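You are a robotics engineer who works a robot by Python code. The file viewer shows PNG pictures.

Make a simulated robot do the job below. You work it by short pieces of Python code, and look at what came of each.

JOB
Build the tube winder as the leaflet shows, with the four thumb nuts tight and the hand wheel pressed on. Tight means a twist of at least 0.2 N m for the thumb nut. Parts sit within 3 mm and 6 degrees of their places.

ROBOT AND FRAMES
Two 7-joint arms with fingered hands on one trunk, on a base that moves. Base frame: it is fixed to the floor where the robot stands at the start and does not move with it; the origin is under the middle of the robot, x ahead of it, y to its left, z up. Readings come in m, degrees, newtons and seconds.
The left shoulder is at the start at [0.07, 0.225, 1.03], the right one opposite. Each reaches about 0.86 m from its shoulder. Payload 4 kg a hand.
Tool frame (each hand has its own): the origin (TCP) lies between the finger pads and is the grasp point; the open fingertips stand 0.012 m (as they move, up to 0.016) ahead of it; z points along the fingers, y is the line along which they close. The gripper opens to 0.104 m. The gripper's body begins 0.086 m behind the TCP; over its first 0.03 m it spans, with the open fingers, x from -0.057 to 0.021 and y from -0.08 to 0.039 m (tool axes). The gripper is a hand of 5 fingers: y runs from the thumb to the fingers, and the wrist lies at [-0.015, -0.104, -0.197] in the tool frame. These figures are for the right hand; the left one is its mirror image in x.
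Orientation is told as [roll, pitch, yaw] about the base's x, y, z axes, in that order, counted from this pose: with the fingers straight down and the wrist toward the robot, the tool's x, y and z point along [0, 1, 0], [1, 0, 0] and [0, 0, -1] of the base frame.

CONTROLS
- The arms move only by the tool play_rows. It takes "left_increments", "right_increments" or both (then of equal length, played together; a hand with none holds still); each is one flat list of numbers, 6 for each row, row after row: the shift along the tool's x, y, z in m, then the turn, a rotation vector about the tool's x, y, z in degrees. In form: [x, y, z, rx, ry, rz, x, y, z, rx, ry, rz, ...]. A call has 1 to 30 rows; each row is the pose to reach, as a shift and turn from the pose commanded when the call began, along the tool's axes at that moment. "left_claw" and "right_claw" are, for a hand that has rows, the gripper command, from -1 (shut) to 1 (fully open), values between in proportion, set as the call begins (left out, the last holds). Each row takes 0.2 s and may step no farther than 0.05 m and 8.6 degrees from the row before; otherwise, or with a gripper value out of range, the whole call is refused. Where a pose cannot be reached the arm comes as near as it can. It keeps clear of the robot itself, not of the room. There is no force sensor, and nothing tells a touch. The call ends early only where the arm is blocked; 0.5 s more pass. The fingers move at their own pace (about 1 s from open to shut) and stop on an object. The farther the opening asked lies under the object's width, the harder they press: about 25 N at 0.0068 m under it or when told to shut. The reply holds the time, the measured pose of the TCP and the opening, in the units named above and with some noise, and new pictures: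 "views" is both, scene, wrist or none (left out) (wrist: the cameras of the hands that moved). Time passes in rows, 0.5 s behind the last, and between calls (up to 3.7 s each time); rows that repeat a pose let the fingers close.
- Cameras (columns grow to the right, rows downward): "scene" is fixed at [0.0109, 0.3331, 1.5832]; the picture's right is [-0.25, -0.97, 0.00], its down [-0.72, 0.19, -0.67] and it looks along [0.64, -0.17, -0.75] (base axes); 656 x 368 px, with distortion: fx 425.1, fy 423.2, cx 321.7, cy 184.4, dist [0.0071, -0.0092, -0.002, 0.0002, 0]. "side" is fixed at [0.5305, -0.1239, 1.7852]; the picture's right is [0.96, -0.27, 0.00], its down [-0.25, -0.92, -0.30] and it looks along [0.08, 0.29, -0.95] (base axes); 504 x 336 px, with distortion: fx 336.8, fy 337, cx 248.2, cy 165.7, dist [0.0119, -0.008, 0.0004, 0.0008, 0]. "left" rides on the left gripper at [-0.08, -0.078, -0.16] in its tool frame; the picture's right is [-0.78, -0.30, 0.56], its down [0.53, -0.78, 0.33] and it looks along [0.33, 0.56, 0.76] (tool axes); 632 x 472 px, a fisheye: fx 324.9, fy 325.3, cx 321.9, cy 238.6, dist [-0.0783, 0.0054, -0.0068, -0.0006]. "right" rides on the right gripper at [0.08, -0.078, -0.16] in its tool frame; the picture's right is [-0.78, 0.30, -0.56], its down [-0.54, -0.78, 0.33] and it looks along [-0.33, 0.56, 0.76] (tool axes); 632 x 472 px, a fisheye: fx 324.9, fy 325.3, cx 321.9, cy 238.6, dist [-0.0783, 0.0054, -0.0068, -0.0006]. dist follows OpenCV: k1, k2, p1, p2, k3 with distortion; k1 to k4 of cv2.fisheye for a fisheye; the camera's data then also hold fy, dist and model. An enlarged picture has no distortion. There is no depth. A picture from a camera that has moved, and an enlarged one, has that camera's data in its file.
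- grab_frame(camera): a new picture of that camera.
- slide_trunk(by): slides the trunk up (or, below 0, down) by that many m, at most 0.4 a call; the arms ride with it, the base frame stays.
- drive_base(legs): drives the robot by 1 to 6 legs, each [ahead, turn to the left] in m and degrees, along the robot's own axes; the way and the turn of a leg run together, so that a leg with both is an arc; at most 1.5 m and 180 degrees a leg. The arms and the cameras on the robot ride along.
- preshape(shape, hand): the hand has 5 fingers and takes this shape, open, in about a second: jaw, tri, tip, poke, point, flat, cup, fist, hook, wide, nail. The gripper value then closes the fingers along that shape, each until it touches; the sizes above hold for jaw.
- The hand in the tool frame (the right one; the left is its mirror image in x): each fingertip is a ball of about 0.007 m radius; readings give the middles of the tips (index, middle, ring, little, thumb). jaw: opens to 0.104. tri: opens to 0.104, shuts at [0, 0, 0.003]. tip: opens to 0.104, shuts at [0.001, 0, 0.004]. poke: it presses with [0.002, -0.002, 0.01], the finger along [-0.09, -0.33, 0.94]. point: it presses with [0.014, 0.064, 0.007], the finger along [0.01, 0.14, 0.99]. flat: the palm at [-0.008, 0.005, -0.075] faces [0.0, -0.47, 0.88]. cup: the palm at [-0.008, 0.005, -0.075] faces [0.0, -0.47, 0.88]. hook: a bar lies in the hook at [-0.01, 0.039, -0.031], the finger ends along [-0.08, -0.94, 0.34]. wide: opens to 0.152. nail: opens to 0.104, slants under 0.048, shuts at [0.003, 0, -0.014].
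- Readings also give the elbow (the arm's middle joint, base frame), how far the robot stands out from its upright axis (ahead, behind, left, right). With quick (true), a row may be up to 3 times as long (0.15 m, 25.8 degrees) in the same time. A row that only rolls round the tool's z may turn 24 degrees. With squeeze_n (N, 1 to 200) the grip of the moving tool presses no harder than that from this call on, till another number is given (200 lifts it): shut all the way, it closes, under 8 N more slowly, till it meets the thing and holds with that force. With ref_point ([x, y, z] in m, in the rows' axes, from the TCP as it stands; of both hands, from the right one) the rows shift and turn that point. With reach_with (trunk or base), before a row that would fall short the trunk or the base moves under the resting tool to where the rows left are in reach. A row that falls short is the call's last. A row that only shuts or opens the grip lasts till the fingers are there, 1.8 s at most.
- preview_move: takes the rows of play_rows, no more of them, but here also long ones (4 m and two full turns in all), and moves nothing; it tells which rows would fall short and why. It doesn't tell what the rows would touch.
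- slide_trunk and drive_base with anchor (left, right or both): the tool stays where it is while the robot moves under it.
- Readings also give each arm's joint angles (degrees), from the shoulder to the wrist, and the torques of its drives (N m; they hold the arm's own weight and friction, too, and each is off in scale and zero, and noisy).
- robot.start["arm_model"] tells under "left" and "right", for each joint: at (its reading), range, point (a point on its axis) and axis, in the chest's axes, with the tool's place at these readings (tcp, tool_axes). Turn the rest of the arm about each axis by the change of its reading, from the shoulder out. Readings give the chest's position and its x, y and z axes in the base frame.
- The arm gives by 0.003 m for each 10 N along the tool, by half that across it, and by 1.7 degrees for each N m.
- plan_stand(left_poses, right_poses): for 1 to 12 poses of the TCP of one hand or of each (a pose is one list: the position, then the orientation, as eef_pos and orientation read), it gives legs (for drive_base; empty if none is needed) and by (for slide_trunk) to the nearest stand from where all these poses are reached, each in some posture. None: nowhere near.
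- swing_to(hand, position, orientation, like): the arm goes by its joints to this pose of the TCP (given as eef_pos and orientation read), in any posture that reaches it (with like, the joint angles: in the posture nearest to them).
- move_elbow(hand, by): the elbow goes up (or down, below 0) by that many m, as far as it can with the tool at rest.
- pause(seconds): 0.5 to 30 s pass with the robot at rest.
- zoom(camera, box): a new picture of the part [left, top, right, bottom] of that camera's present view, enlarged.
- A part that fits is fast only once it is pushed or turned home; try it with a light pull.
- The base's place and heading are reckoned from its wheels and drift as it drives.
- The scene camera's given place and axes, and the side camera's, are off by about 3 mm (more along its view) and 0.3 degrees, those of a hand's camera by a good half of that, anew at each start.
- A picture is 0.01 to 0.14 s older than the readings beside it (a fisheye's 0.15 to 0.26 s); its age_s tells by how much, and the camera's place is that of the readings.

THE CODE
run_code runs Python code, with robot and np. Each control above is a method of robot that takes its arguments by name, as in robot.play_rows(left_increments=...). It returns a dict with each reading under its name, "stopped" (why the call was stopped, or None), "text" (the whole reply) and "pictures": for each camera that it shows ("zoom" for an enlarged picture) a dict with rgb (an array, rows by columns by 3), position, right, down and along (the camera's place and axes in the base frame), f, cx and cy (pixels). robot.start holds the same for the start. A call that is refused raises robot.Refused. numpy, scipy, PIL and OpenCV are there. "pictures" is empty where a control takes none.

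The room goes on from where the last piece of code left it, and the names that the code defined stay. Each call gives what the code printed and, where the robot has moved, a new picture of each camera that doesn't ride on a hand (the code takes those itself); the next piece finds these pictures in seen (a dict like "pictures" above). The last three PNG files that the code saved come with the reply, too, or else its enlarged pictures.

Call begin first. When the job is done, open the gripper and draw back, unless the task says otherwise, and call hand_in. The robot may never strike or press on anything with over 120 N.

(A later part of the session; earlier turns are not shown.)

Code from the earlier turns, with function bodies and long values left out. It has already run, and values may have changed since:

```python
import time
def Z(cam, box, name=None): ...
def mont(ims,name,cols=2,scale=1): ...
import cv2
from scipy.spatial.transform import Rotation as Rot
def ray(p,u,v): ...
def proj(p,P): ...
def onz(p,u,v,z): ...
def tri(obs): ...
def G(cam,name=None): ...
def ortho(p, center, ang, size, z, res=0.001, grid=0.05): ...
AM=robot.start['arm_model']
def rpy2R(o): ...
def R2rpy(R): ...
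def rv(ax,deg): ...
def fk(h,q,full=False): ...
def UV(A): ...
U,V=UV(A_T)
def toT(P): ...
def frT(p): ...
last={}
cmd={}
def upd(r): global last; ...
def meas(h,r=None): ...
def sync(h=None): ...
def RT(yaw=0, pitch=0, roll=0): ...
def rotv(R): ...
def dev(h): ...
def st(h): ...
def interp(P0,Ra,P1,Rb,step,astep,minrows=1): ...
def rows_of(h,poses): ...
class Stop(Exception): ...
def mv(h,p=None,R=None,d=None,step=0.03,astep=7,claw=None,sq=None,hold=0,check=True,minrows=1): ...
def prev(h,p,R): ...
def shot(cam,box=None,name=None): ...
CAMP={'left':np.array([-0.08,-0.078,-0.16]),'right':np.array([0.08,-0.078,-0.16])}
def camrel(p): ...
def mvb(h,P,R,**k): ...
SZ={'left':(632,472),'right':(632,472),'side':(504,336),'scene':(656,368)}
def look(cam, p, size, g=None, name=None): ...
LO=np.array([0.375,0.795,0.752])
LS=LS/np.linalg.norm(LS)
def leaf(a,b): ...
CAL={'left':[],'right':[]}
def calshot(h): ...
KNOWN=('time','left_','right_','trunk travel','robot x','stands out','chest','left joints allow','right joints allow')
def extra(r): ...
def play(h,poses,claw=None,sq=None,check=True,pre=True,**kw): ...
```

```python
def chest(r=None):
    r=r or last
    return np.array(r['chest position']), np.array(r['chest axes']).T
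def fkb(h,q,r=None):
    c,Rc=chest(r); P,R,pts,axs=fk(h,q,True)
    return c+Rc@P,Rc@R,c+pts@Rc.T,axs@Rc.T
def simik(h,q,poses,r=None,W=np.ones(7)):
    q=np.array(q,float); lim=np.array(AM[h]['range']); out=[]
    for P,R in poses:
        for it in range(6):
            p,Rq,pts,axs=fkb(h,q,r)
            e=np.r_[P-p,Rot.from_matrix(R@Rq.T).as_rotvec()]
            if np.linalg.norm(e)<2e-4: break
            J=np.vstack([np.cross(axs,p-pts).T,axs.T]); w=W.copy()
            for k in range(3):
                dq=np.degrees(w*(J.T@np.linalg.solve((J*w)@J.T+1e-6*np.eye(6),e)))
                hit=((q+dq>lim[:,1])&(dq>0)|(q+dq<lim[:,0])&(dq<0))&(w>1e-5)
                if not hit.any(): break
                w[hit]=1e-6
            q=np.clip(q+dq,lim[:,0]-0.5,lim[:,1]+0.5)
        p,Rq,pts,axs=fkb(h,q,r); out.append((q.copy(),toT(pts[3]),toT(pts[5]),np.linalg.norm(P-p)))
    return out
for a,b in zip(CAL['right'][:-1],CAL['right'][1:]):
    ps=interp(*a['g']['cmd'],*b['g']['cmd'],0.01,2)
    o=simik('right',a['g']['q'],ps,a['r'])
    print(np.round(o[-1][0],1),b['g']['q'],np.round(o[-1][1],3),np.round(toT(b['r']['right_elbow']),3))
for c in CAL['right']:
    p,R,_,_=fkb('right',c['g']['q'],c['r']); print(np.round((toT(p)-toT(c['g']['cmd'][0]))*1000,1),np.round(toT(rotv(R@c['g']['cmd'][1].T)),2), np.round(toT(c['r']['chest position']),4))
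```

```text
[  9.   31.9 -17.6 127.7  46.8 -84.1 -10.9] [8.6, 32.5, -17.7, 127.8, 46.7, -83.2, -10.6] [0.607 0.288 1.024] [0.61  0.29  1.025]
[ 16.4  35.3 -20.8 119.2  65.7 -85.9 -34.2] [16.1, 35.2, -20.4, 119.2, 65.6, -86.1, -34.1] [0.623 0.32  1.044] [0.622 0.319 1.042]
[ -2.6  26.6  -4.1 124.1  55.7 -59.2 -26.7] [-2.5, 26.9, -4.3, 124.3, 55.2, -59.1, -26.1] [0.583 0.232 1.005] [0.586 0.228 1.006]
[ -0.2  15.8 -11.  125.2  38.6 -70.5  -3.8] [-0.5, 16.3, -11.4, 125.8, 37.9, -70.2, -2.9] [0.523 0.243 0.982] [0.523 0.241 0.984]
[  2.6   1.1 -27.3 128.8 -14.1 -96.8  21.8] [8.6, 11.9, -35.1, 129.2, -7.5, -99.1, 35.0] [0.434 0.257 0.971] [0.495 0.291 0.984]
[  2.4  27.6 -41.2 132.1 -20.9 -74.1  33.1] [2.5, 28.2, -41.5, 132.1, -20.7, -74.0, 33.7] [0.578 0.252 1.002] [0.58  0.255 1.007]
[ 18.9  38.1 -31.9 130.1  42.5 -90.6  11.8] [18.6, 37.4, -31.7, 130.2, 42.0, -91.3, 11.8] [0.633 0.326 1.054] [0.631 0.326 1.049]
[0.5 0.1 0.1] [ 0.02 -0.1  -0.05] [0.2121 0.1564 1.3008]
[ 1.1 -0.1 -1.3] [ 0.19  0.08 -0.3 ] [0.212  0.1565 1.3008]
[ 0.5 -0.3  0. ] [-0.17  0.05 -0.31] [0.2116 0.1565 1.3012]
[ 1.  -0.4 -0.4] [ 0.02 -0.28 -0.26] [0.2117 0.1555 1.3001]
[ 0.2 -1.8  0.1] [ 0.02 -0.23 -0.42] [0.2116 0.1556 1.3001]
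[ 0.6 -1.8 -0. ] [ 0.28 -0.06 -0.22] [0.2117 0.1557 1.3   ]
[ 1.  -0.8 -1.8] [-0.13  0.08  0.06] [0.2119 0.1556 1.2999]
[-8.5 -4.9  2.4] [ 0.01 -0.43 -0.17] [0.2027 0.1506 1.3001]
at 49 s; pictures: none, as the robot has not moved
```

```python
WALL=0.695
def guard(h,poses,verbose=False):
    o=simik(h,last[h+'_joint angles'],poses); msgs=[]
    for (q,e,w,err),(P,R) in zip(o,poses):
        c=toT(P+R@CAMP[h]); kn=toT(P+R@np.array([0,0.05,-0.03]))
        pts=[('elbow',e,0.075),('wrist',w,0.055),('cam',c,0.035),('fore',(e+w)/2,0.06),('knuckle',kn,0.02)]
        for nm,p,rad in pts:
            if p[0]+rad>WALL-0.015: msgs.append((nm,'wall',np.round(p,3)))
            def boxd(lo,hi): return np.linalg.norm(np.maximum(0,np.maximum(np.array(lo)-p,p-np.array(hi))))
            if boxd([-0.8,0.56,0.7],[-0.13,0.95,1.015])<rad+0.01: msgs.append((nm,'oven',np.round(p,3)))
            if nm!='knuckle':
                if boxd([-0.8,0.50,0.0],[-0.085,1.0,0.84])<rad+0.005: msgs.append((nm,'cabinet',np.round(p,3)))
                if boxd([-0.06,0.42,0.7],[0.69,1.0,0.765])<rad+0.005: msgs.append((nm,'table',np.round(p,3)))
                if boxd([0.21,0.52,0.7],[0.41,0.62,0.885])<rad: msgs.append((nm,'machine',np.round(p,3)))
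            dl=-(p-LO)@np.array([0,LS[2],-LS[1]])
            if p[0]<0.38+rad and p[2]<1.03+rad and dl<rad+0.005: msgs.append((nm,'leaflet',np.round(p,3)))
    if verbose: print('end q',np.round(o[-1][0]),'elbow',np.round(o[-1][1],3),'max elbow u',round(max(x[1][0] for x in o),3),'err',round(max(x[3] for x in o),4))
    return msgs
_play=play
def play(h,poses,claw=None,sq=None,check=True,pre=True,g=True,**kw):
    if g:
        m=guard(h,poses)
        if m: print('GUARD',m[0],m[-1]); raise Stop('guard')
    return _play(h,poses,claw,sq,check,pre,**kw)
def mv(h,p=None,R=None,d=None,step=0.03,astep=7,claw=None,sq=None,hold=0,check=True,minrows=1,g=True):
    P0,Ra=cmd[h]
    P1=frT(p) if p is not None else P0.copy()
    if d is not None: P1=P1+frT(d)
    Rb=Ra if R is None else R
    ps=interp(P0,Ra,P1,Rb,step,astep,minrows); ps+= [ps[-1]]*hold
    return play(h,ps,claw,sq,check,g=g)
def elb(h,by):
    upd(robot.move_elbow(hand=h,by=by)); print('elbow',np.round(toT(last[h+'_elbow']),3),extra(last),last['stopped'])
mv('right',p=[0.52,0.60,1.03],R=RT(0)); print(st('right'))
for p,o in [([0.10,0.58,0.99],(-20,0,0)),([0.16,0.58,0.97],(-50,0,0)),([0.20,0.58,0.97],(-80,0,0)),([0.18,0.62,0.99],(-45,-25,0)),([0.22,0.60,0.97],(-30,-15,-15)),([0.25,0.58,0.96],(0,0,0)),([0.22,0.60,0.96],(-15,-20,15)),([0.22,0.55,0.97],(-40,10,0))]:
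    mv('left',p=p,R=RT(*o)); calshot('left')
mont([c['g'] for c in CAL['left']],'a.png',cols=4,scale=0.6)
```

```text
r T=[0.5204 0.6007 1.0326] o=[0.  0.  0.1] dev=[0.4 0.7 2.6] [0.  0.  0.1] gap=0.1038 q=[7.7, 24.1, 10.0, 132.0, 26.7, -102.8, 8.9] elb=[0.58 0.28 1.01]
l T=[0.0969 0.5782 0.9907] o=[ -0.2   0.2 -19.9] dev=[-3.1 -1.8  0.7] [-0.3 -0.1  0.1] gap=0.1037 q=[25.4, 38.2, -43.6, 133.7, 25.7, -88.6, 40.3] elb=[-0.21  0.35  1.07]
l T=[0.1618 0.5778 0.9689] o=[ -0.5   0.1 -50.2] dev=[ 1.8 -2.2 -1.1] [-0.4 -0.2 -0.2] gap=0.1037 q=[31.4, 35.0, -50.5, 124.1, 41.0, -74.8, 14.3] elb=[-0.19  0.38  1.07]
l T=[0.1997 0.5787 0.9708] o=[ -0.2   0.2 -79.7] dev=[-0.3 -1.3  0.8] [-0.2  0.2  0.3] gap=0.1037 q=[40.6, 30.4, -55.3, 112.7, 62.7, -72.2, -16.4] elb=[-0.16  0.43  1.08]
l T=[0.1795 0.6184 0.9918] o=[ -0.2 -25.2 -45. ] dev=[-0.5 -1.6  1.8] [ 0.  -0.3 -0.1] gap=0.1037 q=[15.4, 34.5, -39.5, 125.1, 28.7, -48.6, 10.9] elb=[-0.19  0.31  1.03]
l T=[0.2201 0.5977 0.9711] o=[-15.  -14.9 -30.1] dev=[ 0.1 -2.3  1.1] [-0.1  0.1 -0.1] gap=0.1037 q=[14.0, 22.9, -39.3, 122.8, 23.8, -62.7, 24.7] elb=[-0.13  0.32  1.01]
l T=[0.2498 0.5791 0.9611] o=[0.  0.3 0.1] dev=[-0.2 -0.9  1.1] [-0.3 -0.   0.1] gap=0.1037 q=[20.0, 0.1, -53.0, 114.8, -13.7, -104.2, 48.6] elb=[0.01 0.35 1.  ]
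l T=[0.2203 0.5984 0.9625] o=[ 14.9 -19.5 -14.9] dev=[ 0.3 -1.6  2.5] [-0.5  0.   0.1] gap=0.1037 q=[22.0, 12.7, -66.7, 119.0, -28.0, -91.4, 46.0] elb=[-0.07  0.35  1.  ]
l T=[0.2213 0.5469 0.9727] o=[ -0.4  10.  -40.1] dev=[ 1.3 -3.1  2.7] [-0.3 -0.3 -0. ] gap=0.1037 q=[28.6, 13.9, -50.3, 121.2, 25.4, -99.7, 23.3] elb=[-0.08  0.4   1.02]
at 67 s; pictures: scene, side, a.png
```

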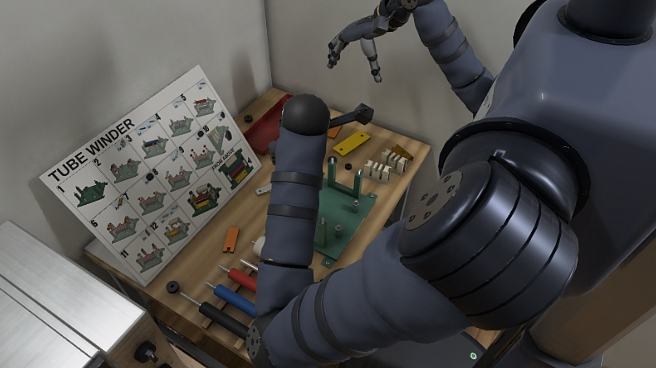

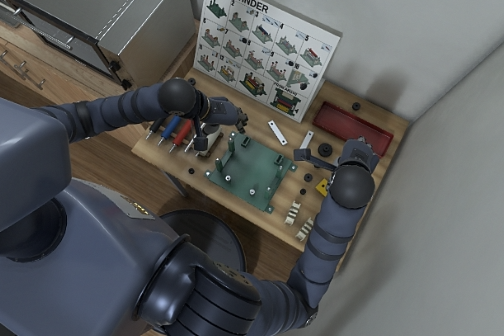

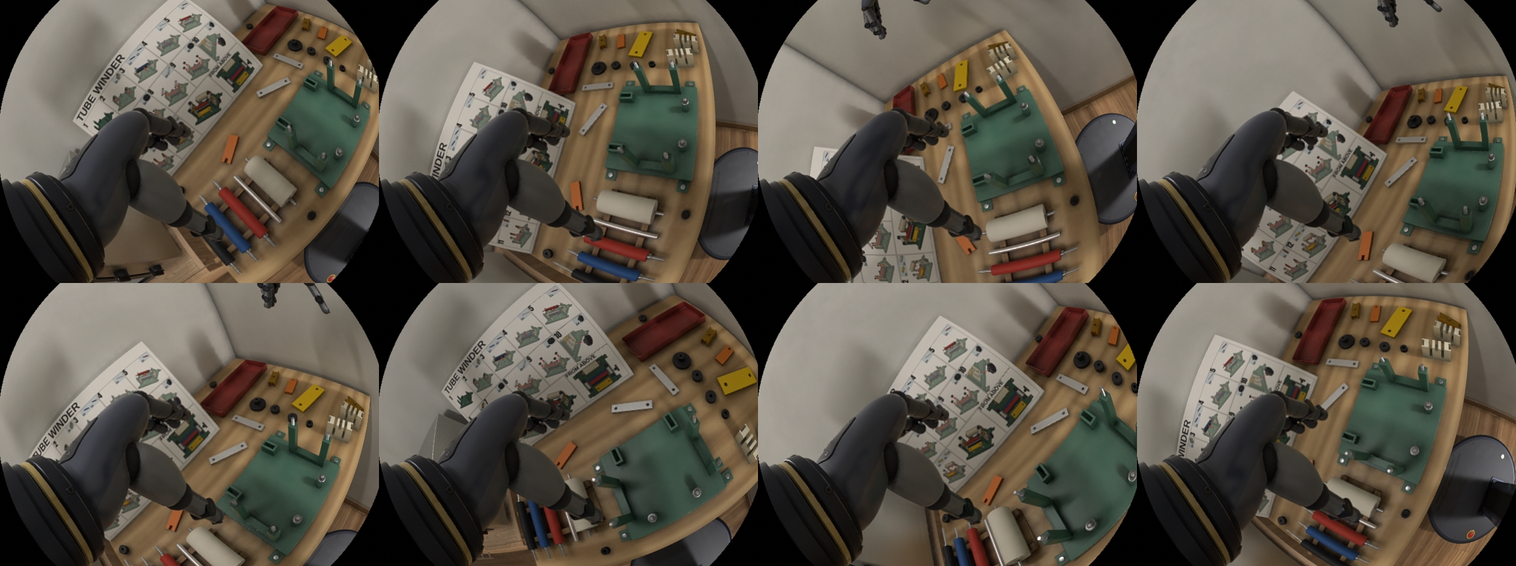

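```python
from scipy.optimize import least_squares
from scipy.sparse import lil_matrix
RES=0.0004
def plane_grid(O,ex,ey,W,H,res):
    uu,vv=np.meshgrid(np.arange(W)*res,np.arange(H)*res)
    return O+uu[...,None]*ex+vv[...,None]*ey
def rect(p,Pg):
    H,W=Pg.shape[:2]; X=Pg.reshape(-1,3)-p['position']
    z=X@p['along']; u=p['f']*(X@p['right'])/z+p['cx']; v=p.get('fy',p['f'])*(X@p['down'])/z+p['cy']
    if 'dist' in p and p['dist'] is not None: u,v=proj(p,Pg.reshape(-1,3)).T
    u=u.reshape(H,W).astype(np.float32); v=v.reshape(H,W).astype(np.float32)
    h,w=p['rgb'].shape[:2]; ok=(u>2)&(v>2)&(u<w-3)&(v<h-3)&(z.reshape(H,W)>0)
    im=cv2.remap(p['rgb'],u,v,cv2.INTER_CUBIC); im[~ok]=0
    return im,ok
LOb=frT(leaf(0.44,0.30)); Lex=frT([1,0,0]); Ley=frT(-LS)
PG=plane_grid(LOb,Lex,Ley,1100,750,RES)
refs=[rect(z,PG) for z in CAL['right'][5]['zs']]
print(len(refs),[(z['f'],z['cx'],z['cy']) for z in CAL['right'][5]['zs']])
feats=[]
for (im,ok),z in zip(refs,CAL['right'][5]['zs']):
    gr=cv2.cvtColor(im,cv2.COLOR_RGB2GRAY); m=cv2.erode(ok.astype(np.uint8),np.ones((51,51)))
    m[:70]=0; m[-70:]=0; m[:,:70]=0; m[:,-70:]=0
    for f in feats: cv2.circle(m,(f[0],f[1]),30,0,-1)
    cs=cv2.goodFeaturesToTrack(gr,60,0.05,32,mask=m,blockSize=9)
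    for x,y in cs[:,0].astype(int): feats.append((int(x),int(y),gr[y-22:y+23,x-22:x+23].copy()))
print(len(feats))
def matchz(z,S=40,thr=0.85):
    im,ok=rect(z,PG); gr=cv2.cvtColor(im,cv2.COLOR_RGB2GRAY); out=[]
    for i,(x,y,t) in enumerate(feats):
        if not ok[y,x]: continue
        w=gr[y-22-S:y+23+S,x-22-S:x+23+S]
        c=cv2.matchTemplate(w,t,cv2.TM_CCOEFF_NORMED); j,k=np.unravel_index(c.argmax(),c.shape)
        if c[j,k]<thr or j in(0,2*S) or k in(0,2*S): continue
        dx=(c[j,k-1]-c[j,k+1])/(2*(c[j,k-1]-2*c[j,k]+c[j,k+1])); dy=(c[j-1,k]-c[j+1,k])/(2*(c[j-1,k]-2*c[j,k]+c[j+1,k]))
        X=x+k-S+dx; Y=y+j-S+dy
        if not ok[int(Y)-23:int(Y)+24,int(X)-23:int(X)+24].all(): continue
        P=LOb+Lex*X*RES+Ley*Y*RES; d=P-z['position']; out.append((i,d/np.linalg.norm(d),X-x,Y-y))
    return out
def camR(p): return np.array([p['right'],p['down'],p['along']]).T
for h in CAL:
    for c in CAL[h]:
        ms=sum([matchz(z) for z in c['zs']],[]); Rc=camR(c['g'])
        c['obs']=[(i,Rc.T@d) for i,d,_,_ in ms]
        print(h,len(ms),np.round(np.median([m[2:] for m in ms],0)*RES*1000,1) if ms else None,[np.abs(z['position']-c['g']['position']).max() for z in c['zs']][:1])
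```

```text
3 [(1181.8, 397.7, 711.6), (628.1, 734.4, 845.4), (844.0, 128.0, 903.7)]
149
left 140 [ 2.9 -1.2] [np.float64(0.0)]
left 57 [ 3.4 -2. ] [np.float64(0.0)]
left 64 [ 7.7 -1.2] [np.float64(0.0)]
left 103 [ 1.8 -5.5] [np.float64(0.0)]
left 35 [ 1.  -2.3] [np.float64(0.0)]
left 137 [-4.5 -1.3] [np.float64(0.0)]
left 131 [-3.3 -3.6] [np.float64(0.0)]
left 78 [-0.3 -0.7] [np.float64(0.0)]
right 177 [-1.3 -1.9] [np.float64(0.0)]
right 142 [-2.9 -3.2] [np.float64(0.0)]
right 71 [-4.6 -2. ] [np.float64(0.0)]
right 155 [-6.7 -1.9] [np.float64(0.0)]
right 123 [-3.8 -0.9] [np.float64(0.0)]
right 175 [-0. -0.] [np.float64(0.0)]
right 182 [-1.3 -3.9] [np.float64(0.0)]
right 175 [-1.3 -1. ] [np.float64(0.0)]
at 67 s; pictures: none, as the robot has not moved
```

```python
views=[(h,c) for h in CAL for c in CAL[h]]
NP=len(feats); XY0=np.array([(f[0],f[1]) for f in feats])*RES
def unpack(x):
    return x[:6*len(views)].reshape(-1,6), x[6*len(views):].reshape(-1,2)
OI=[np.array([o[0] for o in c['obs']]) for h,c in views]; OD=[np.array([o[1] for o in c['obs']]) for h,c in views]
def resid(x):
    vp,dxy=unpack(x); XY=XY0+dxy; P=LOb+XY[:,:1]*Lex+XY[:,1:]*Ley; out=[]
    for k,(h,c) in enumerate(views):
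        Rc=Rot.from_rotvec(vp[k,3:]).as_matrix()@camR(c['g']); d=(P[OI[k]]-c['g']['position']-vp[k,:3])@Rc
        d/=np.linalg.norm(d,axis=1)[:,None]; out.append(((d-OD[k])/0.0003).ravel())
    out.append((vp[:,:3]/0.02).ravel()); out.append((vp[:,3:]/0.05).ravel()); out.append(dxy.ravel()/0.05)
    return np.concatenate(out)
x0=np.zeros(6*len(views)+2*NP); n=len(resid(x0)); Sp=lil_matrix((n,len(x0)),dtype=int); r0=0
for k in range(len(views)):
    for i in OI[k]:
        Sp[r0:r0+3,6*k:6*k+6]=1; Sp[r0:r0+3,6*len(views)+2*i:6*len(views)+2*i+2]=1; r0+=3
for k in range(len(views)): Sp[r0:r0+3,6*k:6*k+3]=1; r0+=3
for k in range(len(views)): Sp[r0:r0+3,6*k+3:6*k+6]=1; r0+=3
for i in range(2*NP): Sp[r0+i,6*len(views)+i]=1
t0=time.time()
from scipy.optimize._numdiff import approx_derivative, group_columns
grp=group_columns(Sp)
def gn(f,x,Sp,grp,its=12,hub=1.5):
    for it in range(its):
        r=f(x); J=approx_derivative(f,x,abs_step=1e-7,method='2-point',sparsity=(Sp,grp)).toarray()
        w=1/np.sqrt(1+(r/hub)**2) if it>1 else np.ones_like(r)
        x=x-np.linalg.solve((J*w[:,None]**2).T@J,(J*w[:,None]**2).T@r)
    return x,f(x)
xs,rr=gn(resid,x0,Sp,grp); print(time.time()-t0,np.median(np.abs(rr)),np.percentile(np.abs(rr),95))
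vp,dxy=unpack(xs)
for k,(h,c) in enumerate(views): c['true']=(c['g']['position']+vp[k,:3],Rot.from_rotvec(vp[k,3:]).as_matrix()@camR(c['g']))
CR={'left':np.array([[-0.776,0.5345,0.335],[-0.2958,-0.7773,0.5552],[0.5572,0.3317,0.7613]])}
def orth(M): u,s,v=np.linalg.svd(M); return u@v
for h in CAL:
    rel=[camrel(c['g']) for c in CAL[h]]; CR[h]=orth(np.mean([r[1] for r in rel],0)); print(h,np.mean([r[0] for r in rel],0),CR[h])
def src(h,c,kind):
    if kind=='cam':
        R=camR(c['g'])@CR[h].T; return c['g']['position']-R@CAMP[h],R
    if kind=='eef': return c['g']['eef']
    if kind=='cmd': return c['g']['cmd']
    if kind=='fk': return fkb(h,c['g']['q'],c['r'])[:2]
    if kind=='avg':
        a=src(h,c,'cam'); b=src(h,c,'eef'); return (a[0]+b[0])/2, orth(a[1]+b[1])
good=[(h,c) for h,c in views if not c.get('bad') and len(c['obs'])>50]
def hand_eye(kind):
    def f(x):
        out=[]; Rg=Rot.from_rotvec(x[3:6]).as_matrix(); c0=frT([0.25,0.6,1.1])
        for h,c in good:
            m=x[7:13] if h=='left' else x[13:19]; P,R=src(h,c,kind)
            Pc=P+R@(CAMP[h]+m[:3]); Rc=R@Rot.from_rotvec(m[3:]).as_matrix()@CR[h]
            Pt=c0+(1+x[6])*Rg@(c['true'][0]-c0)+x[:3]; Rt=Rg@c['true'][1]
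            out+=list(toT(Pt-Pc)*1000)+list(toT(rotv(Rt@Rc.T))*5)
        out+=list(x[7:10]/0.003)+list(x[13:16]/0.003)+list(x[10:13]/0.006)+list(x[16:19]/0.006)
        return np.array(out)
    s=least_squares(f,np.zeros(19),x_scale=0.001); r=s.fun[:-12].reshape(-1,6)
    print(kind,'pos rms',r[:,:3].std(0),'ang rms',r[:,3:].std(0)/5,'mountL',s.x[7:10]*1000,np.degrees(s.x[10:13]),'mountR',s.x[13:16]*1000,np.degrees(s.x[16:19]),'scale',s.x[6])
    return s,r
HE={k:hand_eye(k) for k in['cam','eef','cmd','fk','avg']}
```

```text
0.7518754005432129 0.13437121526645632 0.5480374868973221
left [-0.0806 -0.0777 -0.16  ] [[-0.7761  0.5346  0.3345]
 [-0.296  -0.7771  0.5554]
 [ 0.5568  0.3321  0.7614]]
right [ 0.0808 -0.0773 -0.159 ] [[-0.7763 -0.534  -0.335 ]
 [ 0.2952 -0.7776  0.5552]
 [-0.5569  0.3321  0.7613]]
cam pos rms [0.7586 0.4965 0.5613] ang rms [0.0473 0.0415 0.0406] mountL [-1.1131 -0.8879 -0.0301] [ 0.2632 -0.0951 -0.2502] mountR [0.6476 0.2852 1.1771] [ 0.0778  0.1316 -0.0234] scale -0.03126489389061582
eef pos rms [0.4427 0.4854 0.5612] ang rms [0.0731 0.0855 0.07  ] mountL [-2.0568  0.1421 -0.036 ] [ 0.1342 -0.0061 -0.2692] mountR [1.139  1.3273 1.6565] [-0.0441  0.0515 -0.0533] scale -0.03594972726366237
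cmd pos rms [0.5726 0.7481 0.8907] ang rms [0.1315 0.1757 0.1334] mountL [-1.1984  1.7416  0.0539] [ 0.3166 -0.0249 -0.1034] mountR [0.3344 2.4874 4.301 ] [-0.2196  0.0621  0.2477] scale -0.043225447082936914
fk pos rms [0.4324 0.2986 0.4319] ang rms [0.0512 0.039  0.046 ] mountL [-1.3947 -0.0656 -0.2669] [ 0.1756 -0.1172 -0.1746] mountR [1.4125 1.814  1.6064] [ 0.0318  0.0814 -0.0726] scale -0.036224873636624556
avg pos rms [0.3494 0.4194 0.404 ] ang rms [0.0507 0.0508 0.0412] mountL [-1.5853 -0.3733 -0.0386] [ 0.1987 -0.0508 -0.2596] mountR [0.8914 0.8074 1.4116] [ 0.017   0.0915 -0.0383] scale -0.03360310448930663
at 67 s; pictures: none, as the robot has not moved
```

```python
_src=src
def src(h,c,kind):
    if kind=='all':
        a=[_src(h,c,k) for k in('cam','eef','fk')]; return np.mean([x[0] for x in a],0), orth(sum(x[1] for x in a))
    return _src(h,c,kind)
s,r_=hand_eye('all')
MOUNT={'left':(CAMP['left']+s.x[7:10],Rot.from_rotvec(s.x[10:13]).as_matrix()@CR['left']),'right':(CAMP['right']+s.x[13:16],Rot.from_rotvec(s.x[16:19]).as_matrix()@CR['right'])}
def setpose(p,Pc,Rc):
    if 'raw' not in p: p['raw']=(p['position'].copy(),camR(p))
    p['position']=Pc; p['right'],p['down'],p['along']=Rc.T
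Rg=Rot.from_rotvec(s.x[3:6]).as_matrix(); c0=frT([0.25,0.6,1.1])
for h,c in views:
    Pt=c0+(1+s.x[6])*Rg@(c['true'][0]-c0)+s.x[:3]; Rt=Rg@c['true'][1]
    for p in c['m']+c['zs']+[c['g']]: setpose(p,Pt,Rt)
XYl=XY0+dxy; LEAFP=c0+(1+s.x[6])*((LOb+XYl[:,:1]*Lex+XYl[:,1:]*Ley)-c0)@Rg.T+s.x[:3]
print(toT(LEAFP[0]),toT(LEAFP[50]))
_shot=shot
def shot(cam,box=None,name=None):
    p=_shot(cam,box,name)
    if cam in MOUNT:
        P,R=src(cam,dict(g=p,r=last),'all'); p['tool']=(P,R)
        setpose(p,P+R@MOUNT[cam][0],R@MOUNT[cam][1])
    return p
def est(h):
    return shot(h)['tool']
def triT(obs):
    X,e=tri(obs); return np.round(toT(X),4),e
M1=CAL['right'][1]['m']; M2=CAL['left'][1]['m']
mont([M1[0],M1[1],M2[0],M2[1]],'a.png')
print([m['rgb'].shape for m in M1+M2])
```

```text
all pos rms [0.2836 0.3184 0.3791] ang rms [0.045  0.0362 0.0347] mountL [-1.5214 -0.2699 -0.1147] [ 0.1911 -0.0729 -0.2314] mountR [1.0644 1.1439 1.4761] [ 0.0219  0.0882 -0.0498] scale -0.03448427947777207
[0.2807 0.8618 0.9104] [0.1702 0.8358 0.8654]
[(632, 632, 3), (632, 632, 3), (632, 632, 3), (632, 632, 3)]
at 67 s; pictures: a.png
```

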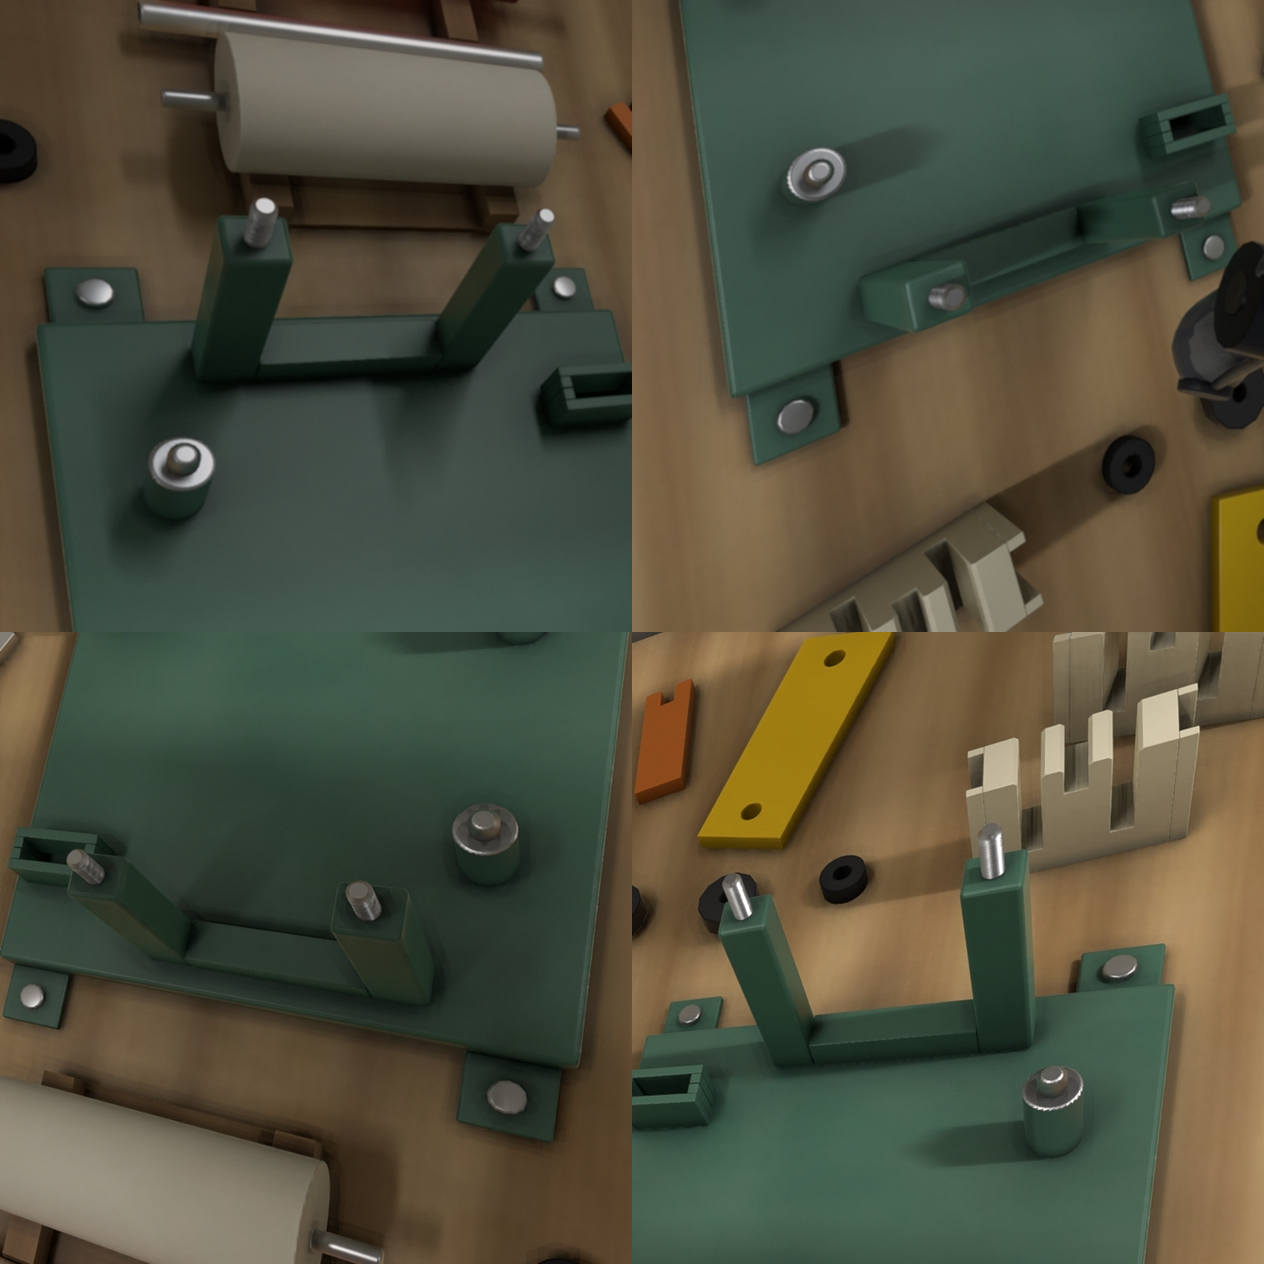

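```python
a,b,c,d=M1[0],M1[1],M2[0],M2[1]
def T2(p1,x1,y1,p2,x2,y2,nm=''):
    r=triT([(p1,x1%632,y1%632),(p2,x2%632,y2%632)]); print(nm,*r); return r[0]
T2(a,265,206,c,358,892,'stud FL'); T2(a,546,216,c,77,858,'stud BL'); T2(b,951,296,d,991,831,'stud FR'); T2(b,1203,206,d,732,881,'stud BR')
T2(a,96,292,c,507,1097,'bolt FL'); T2(a,564,286,c,32,996,'bolt BL'); T2(b,796,415,d,1120,966,'bolt FR'); T2(b,1214,247,d,690,1014,'bolt BR')
T2(a,185,454,c,484,821,'pin L'); T2(b,818,173,d,1052,1074,'pin R')
T2(a,183,464,c,485,830,'pinshoulder L'); T2(b,816,175,d,1053,1086,'pinshoulder R')
T2(a,260,240,c,371,912,'stud FL foot'); 
T2(a,45,268,c,554,1134,'tab corner')
T2(a,38,326,c,578,1063,'plate corner')
T2(a,260,361,c,349,940,'sill top inner front')
T2(b,1132,465,d,843,872,'buffer')
T2(b,987,502,d,979,874,'block corner')
```

```text
stud FL [0.2239 0.5084 0.8728] [0.2, 0.2]
stud BL [0.2241 0.5801 0.8728] [0.4, 0.4]
stud FR [0.3917 0.508  0.8729] [0.1, 0.1]
stud BR [0.3922 0.5807 0.872 ] [0.5, 0.5]
bolt FL [0.1961 0.4782 0.7666] [0.4, 0.4]
bolt BL [0.1957 0.6319 0.7671] [0.2, 0.2]
bolt FR [0.4198 0.4786 0.7674] [0.3, 0.3]
bolt BR [0.42   0.6325 0.7665] [0.4, 0.4]
pin L [0.266  0.4903 0.8118] [0.4, 0.4]
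pin R [0.3505 0.4901 0.8116] [0.0, 0.0]
pinshoulder L [0.2662 0.4903 0.8035] [0.4, 0.4]
pinshoulder R [0.3505 0.4901 0.8045] [0.1, 0.1]
stud FL foot [0.2241 0.5085 0.8553] [1.0, 1.0]
tab corner [0.1884 0.4662 0.7677] [0.5, 0.5]
plate corner [0.2093 0.4627 0.7716] [0.5, 0.5]
sill top inner front [0.2309 0.5192 0.7898] [3.0, 3.0]
buffer [0.4807 0.5782 0.7696] [0.4, 0.4]
block corner [0.4692 0.5277 0.7681] [0.8, 0.8]
at 67 s; pictures: none, as the robot has not moved
```

```python
def TB(): return np.array([U,V,[0,0,1.]]).T   # table->base
def box(lo,hi,occ=True,draw=True): return ('box',np.array(lo,float),np.array(hi,float),occ,draw)
def cyl(p0,p1,r,occ=True,caps=(1,1),side=True): return ('cyl',np.array(p0,float),np.array(p1,float),r,occ,caps,side)
def circ(c,n,r): return ('cyl',np.array(c,float),np.array(c,float)+1e-5*np.array(n,float),r,False,(0,1),False)
def prism(pts,x0,x1): return ('prism',np.array(pts,float),x0,x1)   # outline (y,z) extruded along x
def seg(a,b): return ('seg',np.array(a,float),np.array(b,float))
def samples(prims,cl,n=7):
    # points + tangents in local frame, camera at cl (local)
    Ps=[];Ts=[]; s=((np.arange(n)+0.5)/n*0.8+0.1)[:,None]
    def add(a,b): Ps.append(a+(b-a)*s); Ts.append(np.tile((b-a)/(np.linalg.norm(b-a)+1e-12),(n,1)))
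    for pr in prims:
        if pr[0]=='seg': add(pr[1],pr[2])
        elif pr[0]=='box':
            if not pr[4]: continue
            B=np.array([pr[1],pr[2]])
            for ax in range(3):
                o=[k for k in range(3) if k!=ax]
                for i in(0,1):
                    for j in(0,1):
                        a=np.zeros(3); a[o[0]]=B[i,o[0]]; a[o[1]]=B[j,o[1]]; b=a.copy(); a[ax]=B[0,ax]; b[ax]=B[1,ax]; add(a,b)
        elif pr[0]=='cyl':
            _,p0,p1,r,occ,caps,side=pr; a=(p1-p0)/np.linalg.norm(p1-p0)
            w=cl-p0; w=w-a*(w@a); D=np.linalg.norm(w); e1=w/D; e2=np.cross(a,e1)
            th=np.linspace(0,2*np.pi,3*n,endpoint=False)[:,None]
            for c,on in zip((p0,p1),caps):
                if on: Ps.append(c+r*(np.cos(th)*e1+np.sin(th)*e2)); Ts.append(-np.sin(th)*e1+np.cos(th)*e2)
            if side:
                cs=min(r/D,1); sn=np.sqrt(1-cs*cs)
                for sg in(1,-1): o=r*(cs*e1+sg*sn*e2); add(p0+o,p1+o)
    return np.vstack(Ps),np.vstack(Ts)
def visible(prims,P,cl,eps=0.00015):
    D=cl-P; L=np.linalg.norm(D,axis=1); D=D/L[:,None]; vis=np.ones(len(P),bool)
    for pr in prims:
        if pr[0]=='box' and pr[3]:
            with np.errstate(all='ignore'):
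                t0=(pr[1]+eps-P)/D; t1=(pr[2]-eps-P)/D
            tn=np.minimum(t0,t1).max(1); tf=np.maximum(t0,t1).min(1); vis&=~((tn<tf)&(tf>0)&(tn<L))
        elif pr[0]=='cyl' and pr[4]:
            _,p0,p1,r=pr[:4]; H=np.linalg.norm(p1-p0); a=(p1-p0)/H; w=P-p0; wa=w@a; da=D@a
            wp=w-wa[:,None]*a; dp=D-da[:,None]*a; A=(dp*dp).sum(1)+1e-12; B=(wp*dp).sum(1); C=(wp*wp).sum(1)-(r-eps)**2; disc=B*B-A*C
            sq=np.sqrt(np.maximum(disc,0))
            with np.errstate(all='ignore'):
                t0=(eps-wa)/da; t1=(H-eps-wa)/da
            tn=np.maximum((-B-sq)/A,np.minimum(t0,t1)); tf=np.minimum((-B+sq)/A,np.maximum(t0,t1)); vis&=~((disc>0)&(tn<tf)&(tf>0))
    return vis
def pj(p,X):
    if p.get('dist') is not None: return proj(p,X)
    X=X-p['position']; z=X@p['along']; return np.stack([p['f']*(X@p['right'])/z+p['cx'],p.get('fy',p['f'])*(X@p['down'])/z+p['cy']],1)
def poseT(x):
    # x: u,v,z,yaw[,rx,ry] (table frame) -> base P,R
    R=Rot.from_euler('xyz',[x[4] if len(x)>4 else 0,x[5] if len(x)>5 else 0,x[3]],degrees=True).as_matrix()
    return frT(x[:3]),TB()@R
def draw(p,objs,n=25,col=None,scale=1,gain=None):
    im=p['rgb'].astype(np.float32)
    g=gain if gain else min(2.5,max(1,190/np.percentile(im,97))); im=np.clip(im*g,0,255).astype(np.uint8)
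    if scale!=1: im=cv2.resize(im,None,fx=scale,fy=scale,interpolation=cv2.INTER_CUBIC)
    cols=[(255,0,255),(0,255,255),(255,255,0),(255,80,0),(0,255,0)]
    for k,(prims,(P,R)) in enumerate(objs):
        cl=R.T@(p['position']-P); X,_=samples(prims,cl,n); X=X[visible(prims,X,cl)]
        for u,v in (pj(p,X@R.T+P)+0.5)*scale-0.5:
            if 0<=u<im.shape[1]-1 and 0<=v<im.shape[0]-1: im[int(round(v)),int(round(u))]=col or cols[k%5]
    return im
from scipy.ndimage import map_coordinates
def efit(model,x0,pics,free=None,rng=(0.003,0.002,0.001,0.0006,0.0006),n=7,sig=None,thr=3.0,mask=None,verbose=True):
    # model(x,pic)->(prims,(P,R)); x in mm/deg-like units
    x=np.array(x0,float); xs=x.copy(); free=list(range(len(x))) if free is None else free
    sig=np.ones(len(x))*3 if sig is None else np.array(sig,float)
    def pts(x,p):
        prims,(P,R)=model(x,p); cl=R.T@(p['position']-P); X,Tn=samples(prims,cl,n); return prims,cl,X,X@R.T+P,Tn@R.T
    sm=[cv2.GaussianBlur(np.sqrt(p['rgb'].astype(np.float32))*16,(0,0),1.0) for p in pics]
    for rg in rng:
        data=[]
        for p,im in zip(pics,sm):
            prims,cl,Xl,X,Tn=pts(x,p); q=pj(p,X); t=pj(p,X+Tn*1e-4)-q; tl=np.linalg.norm(t,axis=1); t/=tl[:,None]+1e-12; nr=np.stack([-t[:,1],t[:,0]],1)
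            mpp=np.median(np.linalg.norm(X-p['position'],axis=1))/p['f']; W=int(max(3,rg/mpp)); H_,W_=im.shape[:2]
            ok=visible(prims,Xl,cl)&(q[:,0]>W+3)&(q[:,1]>W+3)&(q[:,0]<W_-W-3)&(q[:,1]<H_-W-3)&(tl>0.25e-4/mpp)
            if mask is not None: ok&=mask(p,Xl,q)
            idx=np.where(ok)[0]
            if len(idx)==0: continue
            s=np.arange(-W-1,W+2); prof=0
            for o in(-2,0,2):
                pp=q[idx,None]+nr[idx,None]*s[None,:,None]+t[idx,None]*o
                prof=prof+np.stack([map_coordinates(im[...,c],[pp[...,1],pp[...,0]],order=1) for c in range(3)],-1)/3
            gm=np.linalg.norm(prof[:,2:]-prof[:,:-2],axis=2)/2
            pk=np.zeros_like(gm); pk[:,1:-1]=np.where((gm[:,1:-1]>=gm[:,2:])&(gm[:,1:-1]>gm[:,:-2]),gm[:,1:-1],0)
            sc=np.minimum(pk,20)*np.exp(-0.5*(s[1:-1]/W)**2); j=np.clip(sc.argmax(1),1,gm.shape[1]-2); ar=np.arange(len(idx))
            g0,g1,g2=gm[ar,j-1],gm[ar,j],gm[ar,j+1]; off=s[1:-1][j]+np.clip((g0-g2)/(2*(g0-2*g1+g2)-1e-9),-.5,.5)
            k=pk[ar,j]>thr; data.append((p,idx[k],q[idx[k]]+nr[idx[k]]*off[k,None],nr[idx[k]],mpp))
        def f(y):
            xx=x.copy(); xx[free]=y
            return np.concatenate([((pj(p,pts(xx,p)[3][i])-tg)*nr).sum(1)*mpp*1000 for p,i,tg,nr,mpp in data])
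        y=x[free].copy(); r=f(y); J=np.stack([(f(y+0.01*e)-r)/0.01 for e in np.eye(len(y))],1); dy=np.zeros(len(y)); c=max(rg*1000/4,0.2)
        for it in range(12):
            w=1/(1+((r+J@dy)/c)**2)/0.5**2; Pm=np.diag(1/sig[free]**2)
            dy=-np.linalg.solve((J.T*w)@J+Pm,(J.T*w)@r+Pm@(y-xs[free]))
        x[free]=y+dy; r=r+J@dy
    if verbose: print('fit',np.round(x,2),'n',len(r),'inl',round(float((np.abs(r)<0.3).mean()),2))
    return x
def base_prims(d):
    pu,pv,pw,pd,zp,zs,rs,zb,zsill,sw,qu,qv,zq,zq2,rq,rq2,ku,kv,kw,kd,zk,kiw,kid=np.array(d)/1000
    pr=[]
    for a in(-1,1):
        for b in(-1,1):
            pr.append(box([a*pu-pw,b*pv-pd,zb],[a*pu+pw,b*pv+pd,zp])); pr.append(cyl([a*pu,b*pv,zp],[a*pu,b*pv,zs],rs,caps=(1,0)))
        pr.append(box([a*pu-sw,-pv+pd,zb],[a*pu+sw,pv-pd,zsill]))
        pr.append(cyl([a*qu,qv,zb],[a*qu,qv,zq],rq)); pr.append(cyl([a*qu,qv,zq],[a*qu,qv,zq2],rq2,caps=(1,0)))
        pr.append(box([a*ku-kw,kv-kd,zb],[a*ku+kw,kv+kd,zk]))
        cs=[[a*ku+i*kiw,kv+j*kid,zk] for i,j in[(-1,-1),(1,-1),(1,1),(-1,1)]]
        pr+=[seg(cs[i],cs[(i+1)%4]) for i in range(4)]
    return pr
BD=[84,36,7,8,96,112,3,12,22,7,42,-54,44,51,8,3.5,61,84,7,15,30,3.5,11]
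MC=np.array([308,544.3,760,0.])
def mm(x): x=np.array(x,float); x[:3]/=1000; return x
mont([draw(p,[(base_prims(BD),poseT(mm(MC)))]) for p in (a,b,c,d)],'a.png')
```

```text
at 67 s; pictures: a.png
```

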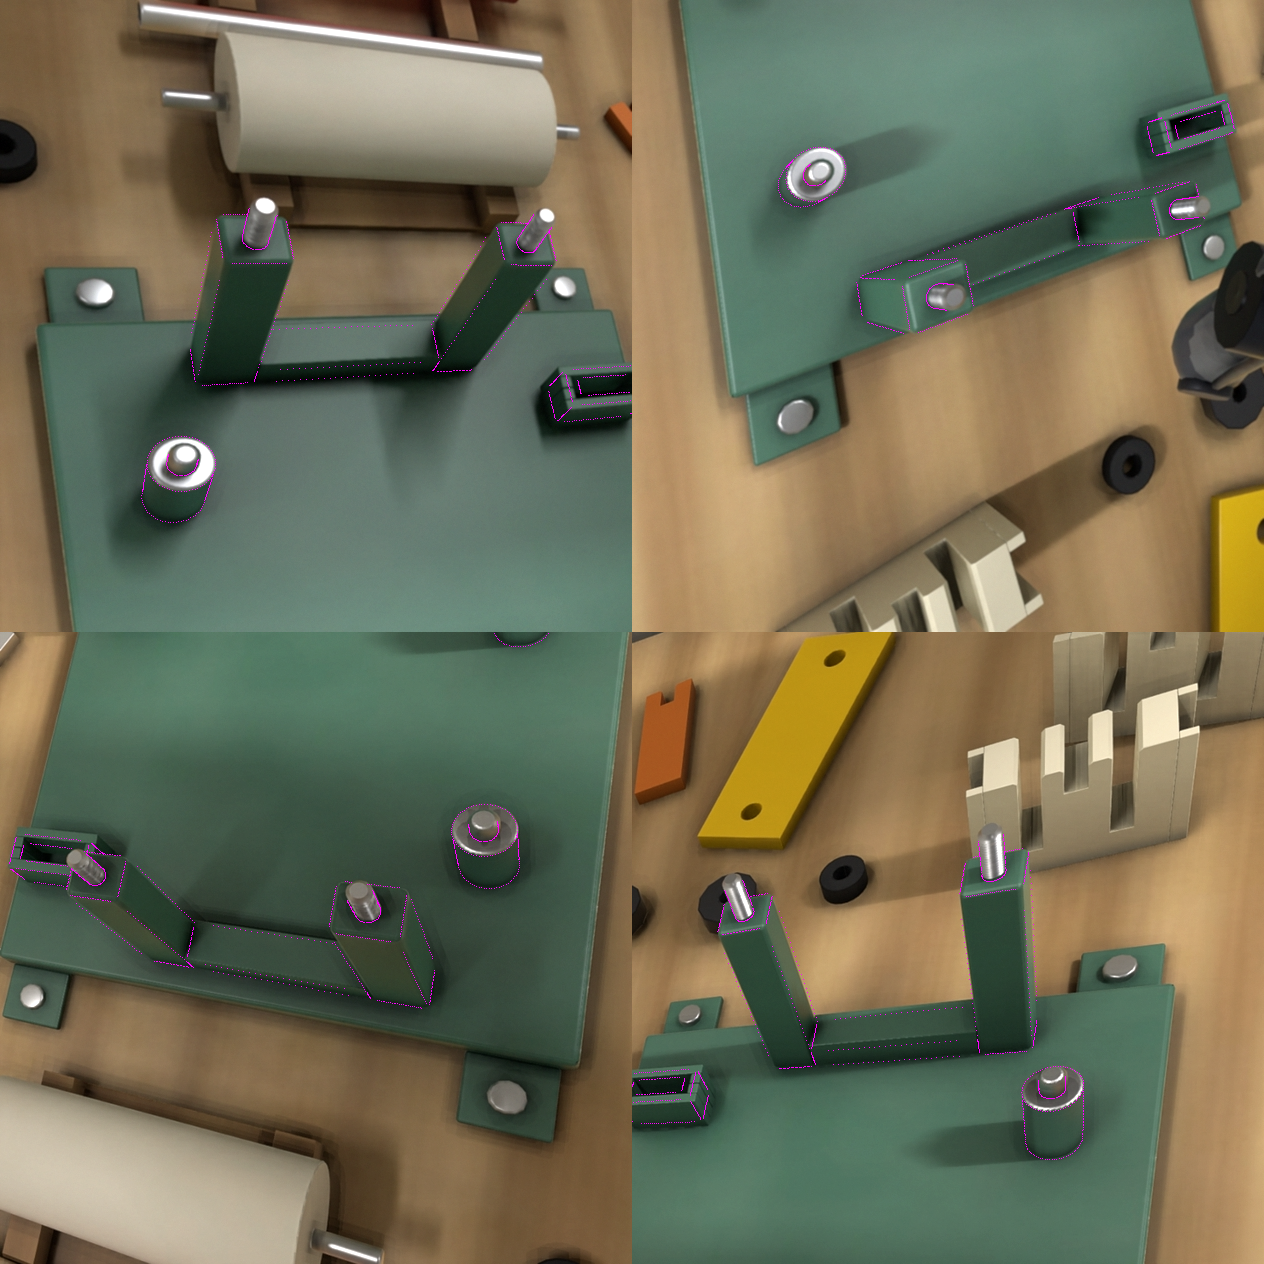

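```python
pics=[m for h,c in views for m in c['m']]
BD[7]=14; BD[8]=24
x=efit(lambda x,p:(base_prims(x[4:]),poseT(mm(x[:4]))),np.r_[MC,BD],pics,free=[0,1,3]+list(range(4,27)),rng=(0.0015,0.001,0.0007))
MC=x[:4].copy(); BD=x[4:].copy()
print(dict(zip('pu,pv,pw,pd,zp,zs,rs,zb,zsill,sw,qu,qv,zq,zq2,rq,rq2,ku,kv,kw,kd,zk,kiw,kid'.split(','),np.round(BD,1).tolist())))
mv('right',p=[0.54,0.68,1.13],R=RT(10)); print(st('right'))
mv('left',p=[0.36,0.54,0.93],R=RT(-70)); print(st('left'))
B1=look('left',[0.51,0.50,0.78],0.17)
mv('left',p=[0.45,0.55,0.90],R=RT(-90)); print(st('left'))
B2=look('left',[0.51,0.50,0.78],0.17)
mont([B1,B2],'a.png')
```

```text
fit [307.99 544.5  760.     0.1   83.95  36.     6.58   7.6   96.31 112.     2.84  11.72  26.02   6.83  41.97 -53.95  43.76  51.     7.85   3.97  60.26  83.95
   8.1   14.4   32.06   4.16  10.47] n 9828 inl 0.47
{'pu': 84.0, 'pv': 36.0, 'pw': 6.6, 'pd': 7.6, 'zp': 96.3, 'zs': 112.0, 'rs': 2.8, 'zb': 11.7, 'zsill': 26.0, 'sw': 6.8, 'qu': 42.0, 'qv': -53.9, 'zq': 43.8, 'zq2': 51.0, 'rq': 7.8, 'rq2': 4.0, 'ku': 60.3, 'kv': 84.0, 'kw': 8.1, 'kd': 14.4, 'zk': 32.1, 'kiw': 4.2, 'kid': 10.5}
NOTE ['stopped in row 5 (right hand): the arm was blocked; the commanded pose is now the measured one']
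STOP stopped in row 5 (right hand): the arm was blocked; the commanded pose is now the measured one r T=[0.5289 0.642  1.0835] o=[0.  0.6 5.4] dev=[-11.1 -38.  -46.5] [-0.6 -0.1 -4.6] gap=0.1038 q=[21.0, 34.3, 4.3, 123.8, 38.8, -104.0, 12.1] elb=[0.62 0.34 1.05]
Traceback (most recent call last):
  File "code23", line 7, in <module>
    mv('right',p=[0.54,0.68,1.13],R=RT(10)); print(st('right'))
    ~~^^^^^^^^^^^^^^^^^^^^^^^^^^^^^^^^^^^^^
  File "code17", line 32, in mv
    return play(h,ps,claw,sq,check,g=g)
  File "code17", line 25, in play
    return _play(h,poses,claw,sq,check,pre,**kw)
  File "code14", line 21, in play
    if check: raise Stop(str(r['stopped']))
              ^^^^^^^^^^^^^^^^^^^^^^^^^^^^^
Stop: stopped in row 5 (right hand): the arm was blocked; the commanded pose is now the measured one
at 68 s; pictures: scene, side
```

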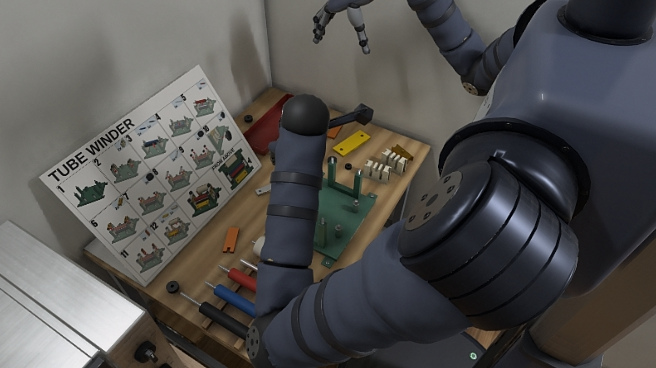

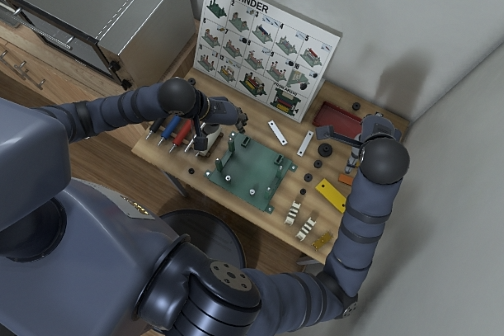

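```python
print(last['right_joint torques'],last['robot x, y, heading'],toT(last['chest position']))
elb('right',-0.05); print(last['right_joint torques'],last['robot x, y, heading'],toT(last['chest position'])); sync('right'); print(st('right'))
def eu(): return toT(last['right_elbow'])[0]
def play(h,poses,claw=None,sq=None,check=True,pre=True,g=True,**kw):
    if g:
        m=[x for x in guard(h,poses) if not(h=='right' and x[1]=='wall' and x[0] in('elbow','fore'))]
        if m: print('GUARD',m[0],m[-1]); raise Stop('guard')
    if h=='left': return _play(h,poses,claw,sq,check,pre,**kw)
    i=0
    while i<len(poses):
        if eu()>0.58:
            elb('right',-0.03)
            if eu()>0.58: raise Stop('elbow near wall')
        room=0.60-eu(); j=i; cost=0; prv=cmd[h]
        while j<len(poses):
            cost+=np.linalg.norm(poses[j][0]-prv[0])*1.0+np.linalg.norm(rotv(prv[1].T@poses[j][1]))*0.003; prv=poses[j]
            if cost>room and j>i: break
            j+=1
        r=_play(h,poses[i:j],claw if i==0 else None,sq if i==0 else None,check,pre,**kw)
        if r['stopped']: return r
        i=j
    return r
```

```text
[9.98, 7.22, 3.48, 3.92, -0.22, 0.66, 0.05] [0.2602, -0.0438, 43.9] [0.2109 0.1562 1.3007]
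elbow [0.523 0.378 1.022] [] None
[10.37, 4.94, 0.49, 3.85, 0.04, 0.68, 0.04] [0.2602, -0.0438, 43.9] [0.2106 0.1566 1.301 ]
r T=[0.5292 0.6422 1.0831] o=[-0.   0.5  5.3] dev=[0. 0. 0.] [0. 0. 0.] gap=0.1038 q=[24.7, 13.9, 15.4, 123.9, 21.6, -115.0, -8.0] elb=[0.52 0.38 1.02]
at 70 s; pictures: scene, side
```

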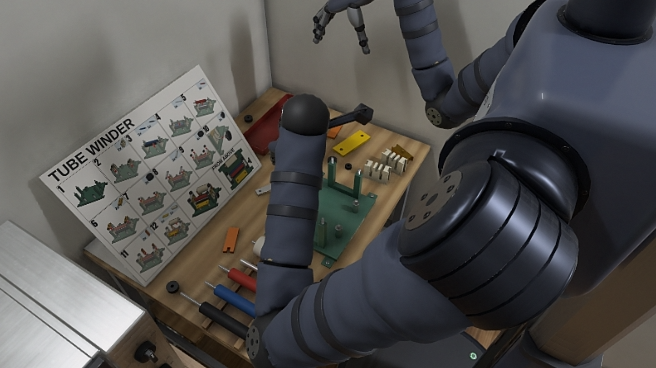

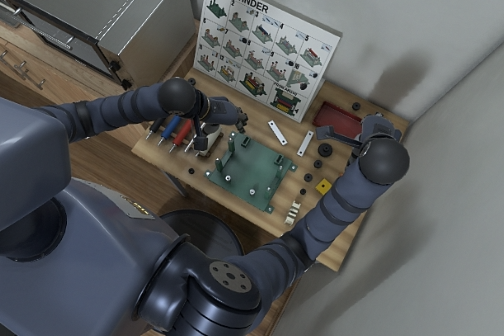

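```python
def swing(h,q,go=True):
    q=np.array(q,float); q0=np.array(last[h+'_joint angles']); tr=[]
    for s in np.linspace(0,1,9):
        P,R,pts,_=fkb(h,q0+(q-q0)*s); tr.append(np.r_[toT(P),toT(pts[5]),toT(pts[3]),toT(P+R@CAMP[h])])
    tr=np.array(tr)
    if not go: print('tcp | wrist | elbow | cam'); print(np.round(tr,2)); return
    assert tr[:,6].max()<0.59 and tr[:,3].max()<0.61
    upd(robot.swing_to(hand=h,position=[float(x) for x in P],orientation=[float(x) for x in R2rpy(R)],like=[float(x) for x in q]))
    cmd[h]=(P,R); print(st(h),extra(last),last['stopped'])
QPR=[85,8,0,65,0,-105,0]
swing('right',QPR,go=False)
```

```text
tcp | wrist | elbow | cam
[[0.53 0.64 1.08 0.55 0.54 1.28 0.52 0.38 1.02 0.46 0.56 1.24]
 [0.53 0.68 1.11 0.55 0.58 1.3  0.52 0.41 1.04 0.46 0.6  1.27]
 [0.53 0.72 1.13 0.55 0.61 1.33 0.51 0.45 1.07 0.46 0.64 1.29]
 [0.52 0.76 1.16 0.55 0.64 1.36 0.51 0.48 1.1  0.45 0.67 1.32]
 [0.52 0.79 1.2  0.54 0.67 1.39 0.5  0.5  1.13 0.45 0.7  1.36]
 [0.52 0.81 1.24 0.53 0.69 1.43 0.5  0.52 1.17 0.44 0.72 1.4 ]
 [0.51 0.83 1.28 0.53 0.71 1.47 0.49 0.54 1.21 0.43 0.74 1.43]
 [0.51 0.85 1.32 0.52 0.72 1.51 0.49 0.55 1.25 0.42 0.76 1.48]
 [0.51 0.86 1.37 0.5  0.72 1.55 0.48 0.55 1.29 0.42 0.77 1.52]]
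at 70 s; pictures: none, as the robot has not moved
```

```python
swing('right',QPR)
mv('left',p=[0.36,0.54,0.93],R=RT(-70)); print(st('left'))
B1=look('left',[0.51,0.50,0.78],0.17)
mv('left',p=[0.45,0.55,0.90],R=RT(-90)); print(st('left'))
B2=look('left',[0.51,0.50,0.78],0.17)
mont([B1,B2],'a.png')
```

```text
r T=[0.5099 0.8557 1.3706] o=[-0.9 -7.9 -7.8] dev=[-0.4  0.6  0.4] [-0.2 -0.2  0.2] gap=0.1038 q=[85.1, 8.5, -1.1, 64.7, 1.0, -105.0, 0.5] elb=[0.49 0.55 1.29] [] None
l T=[0.361  0.5401 0.9312] o=[ -0.2  -0.4 -69.8] dev=[1.  0.1 1.2] [-0.1 -0.4  0.2] gap=0.1037 q=[33.7, 4.8, -63.4, 102.5, 33.1, -73.7, 2.6] elb=[-0.02  0.42  1.03]
l T=[0.4509 0.5462 0.9031] o=[  0.1  -0.5 -90.1] dev=[ 0.9 -3.8  3.1] [ 0.1 -0.5 -0.1] gap=0.1037 q=[45.9, -7.8, -73.5, 75.5, 53.0, -60.5, -18.6] elb=[0.06 0.46 1.08]
at 75 s; pictures: scene, side, a.png
```

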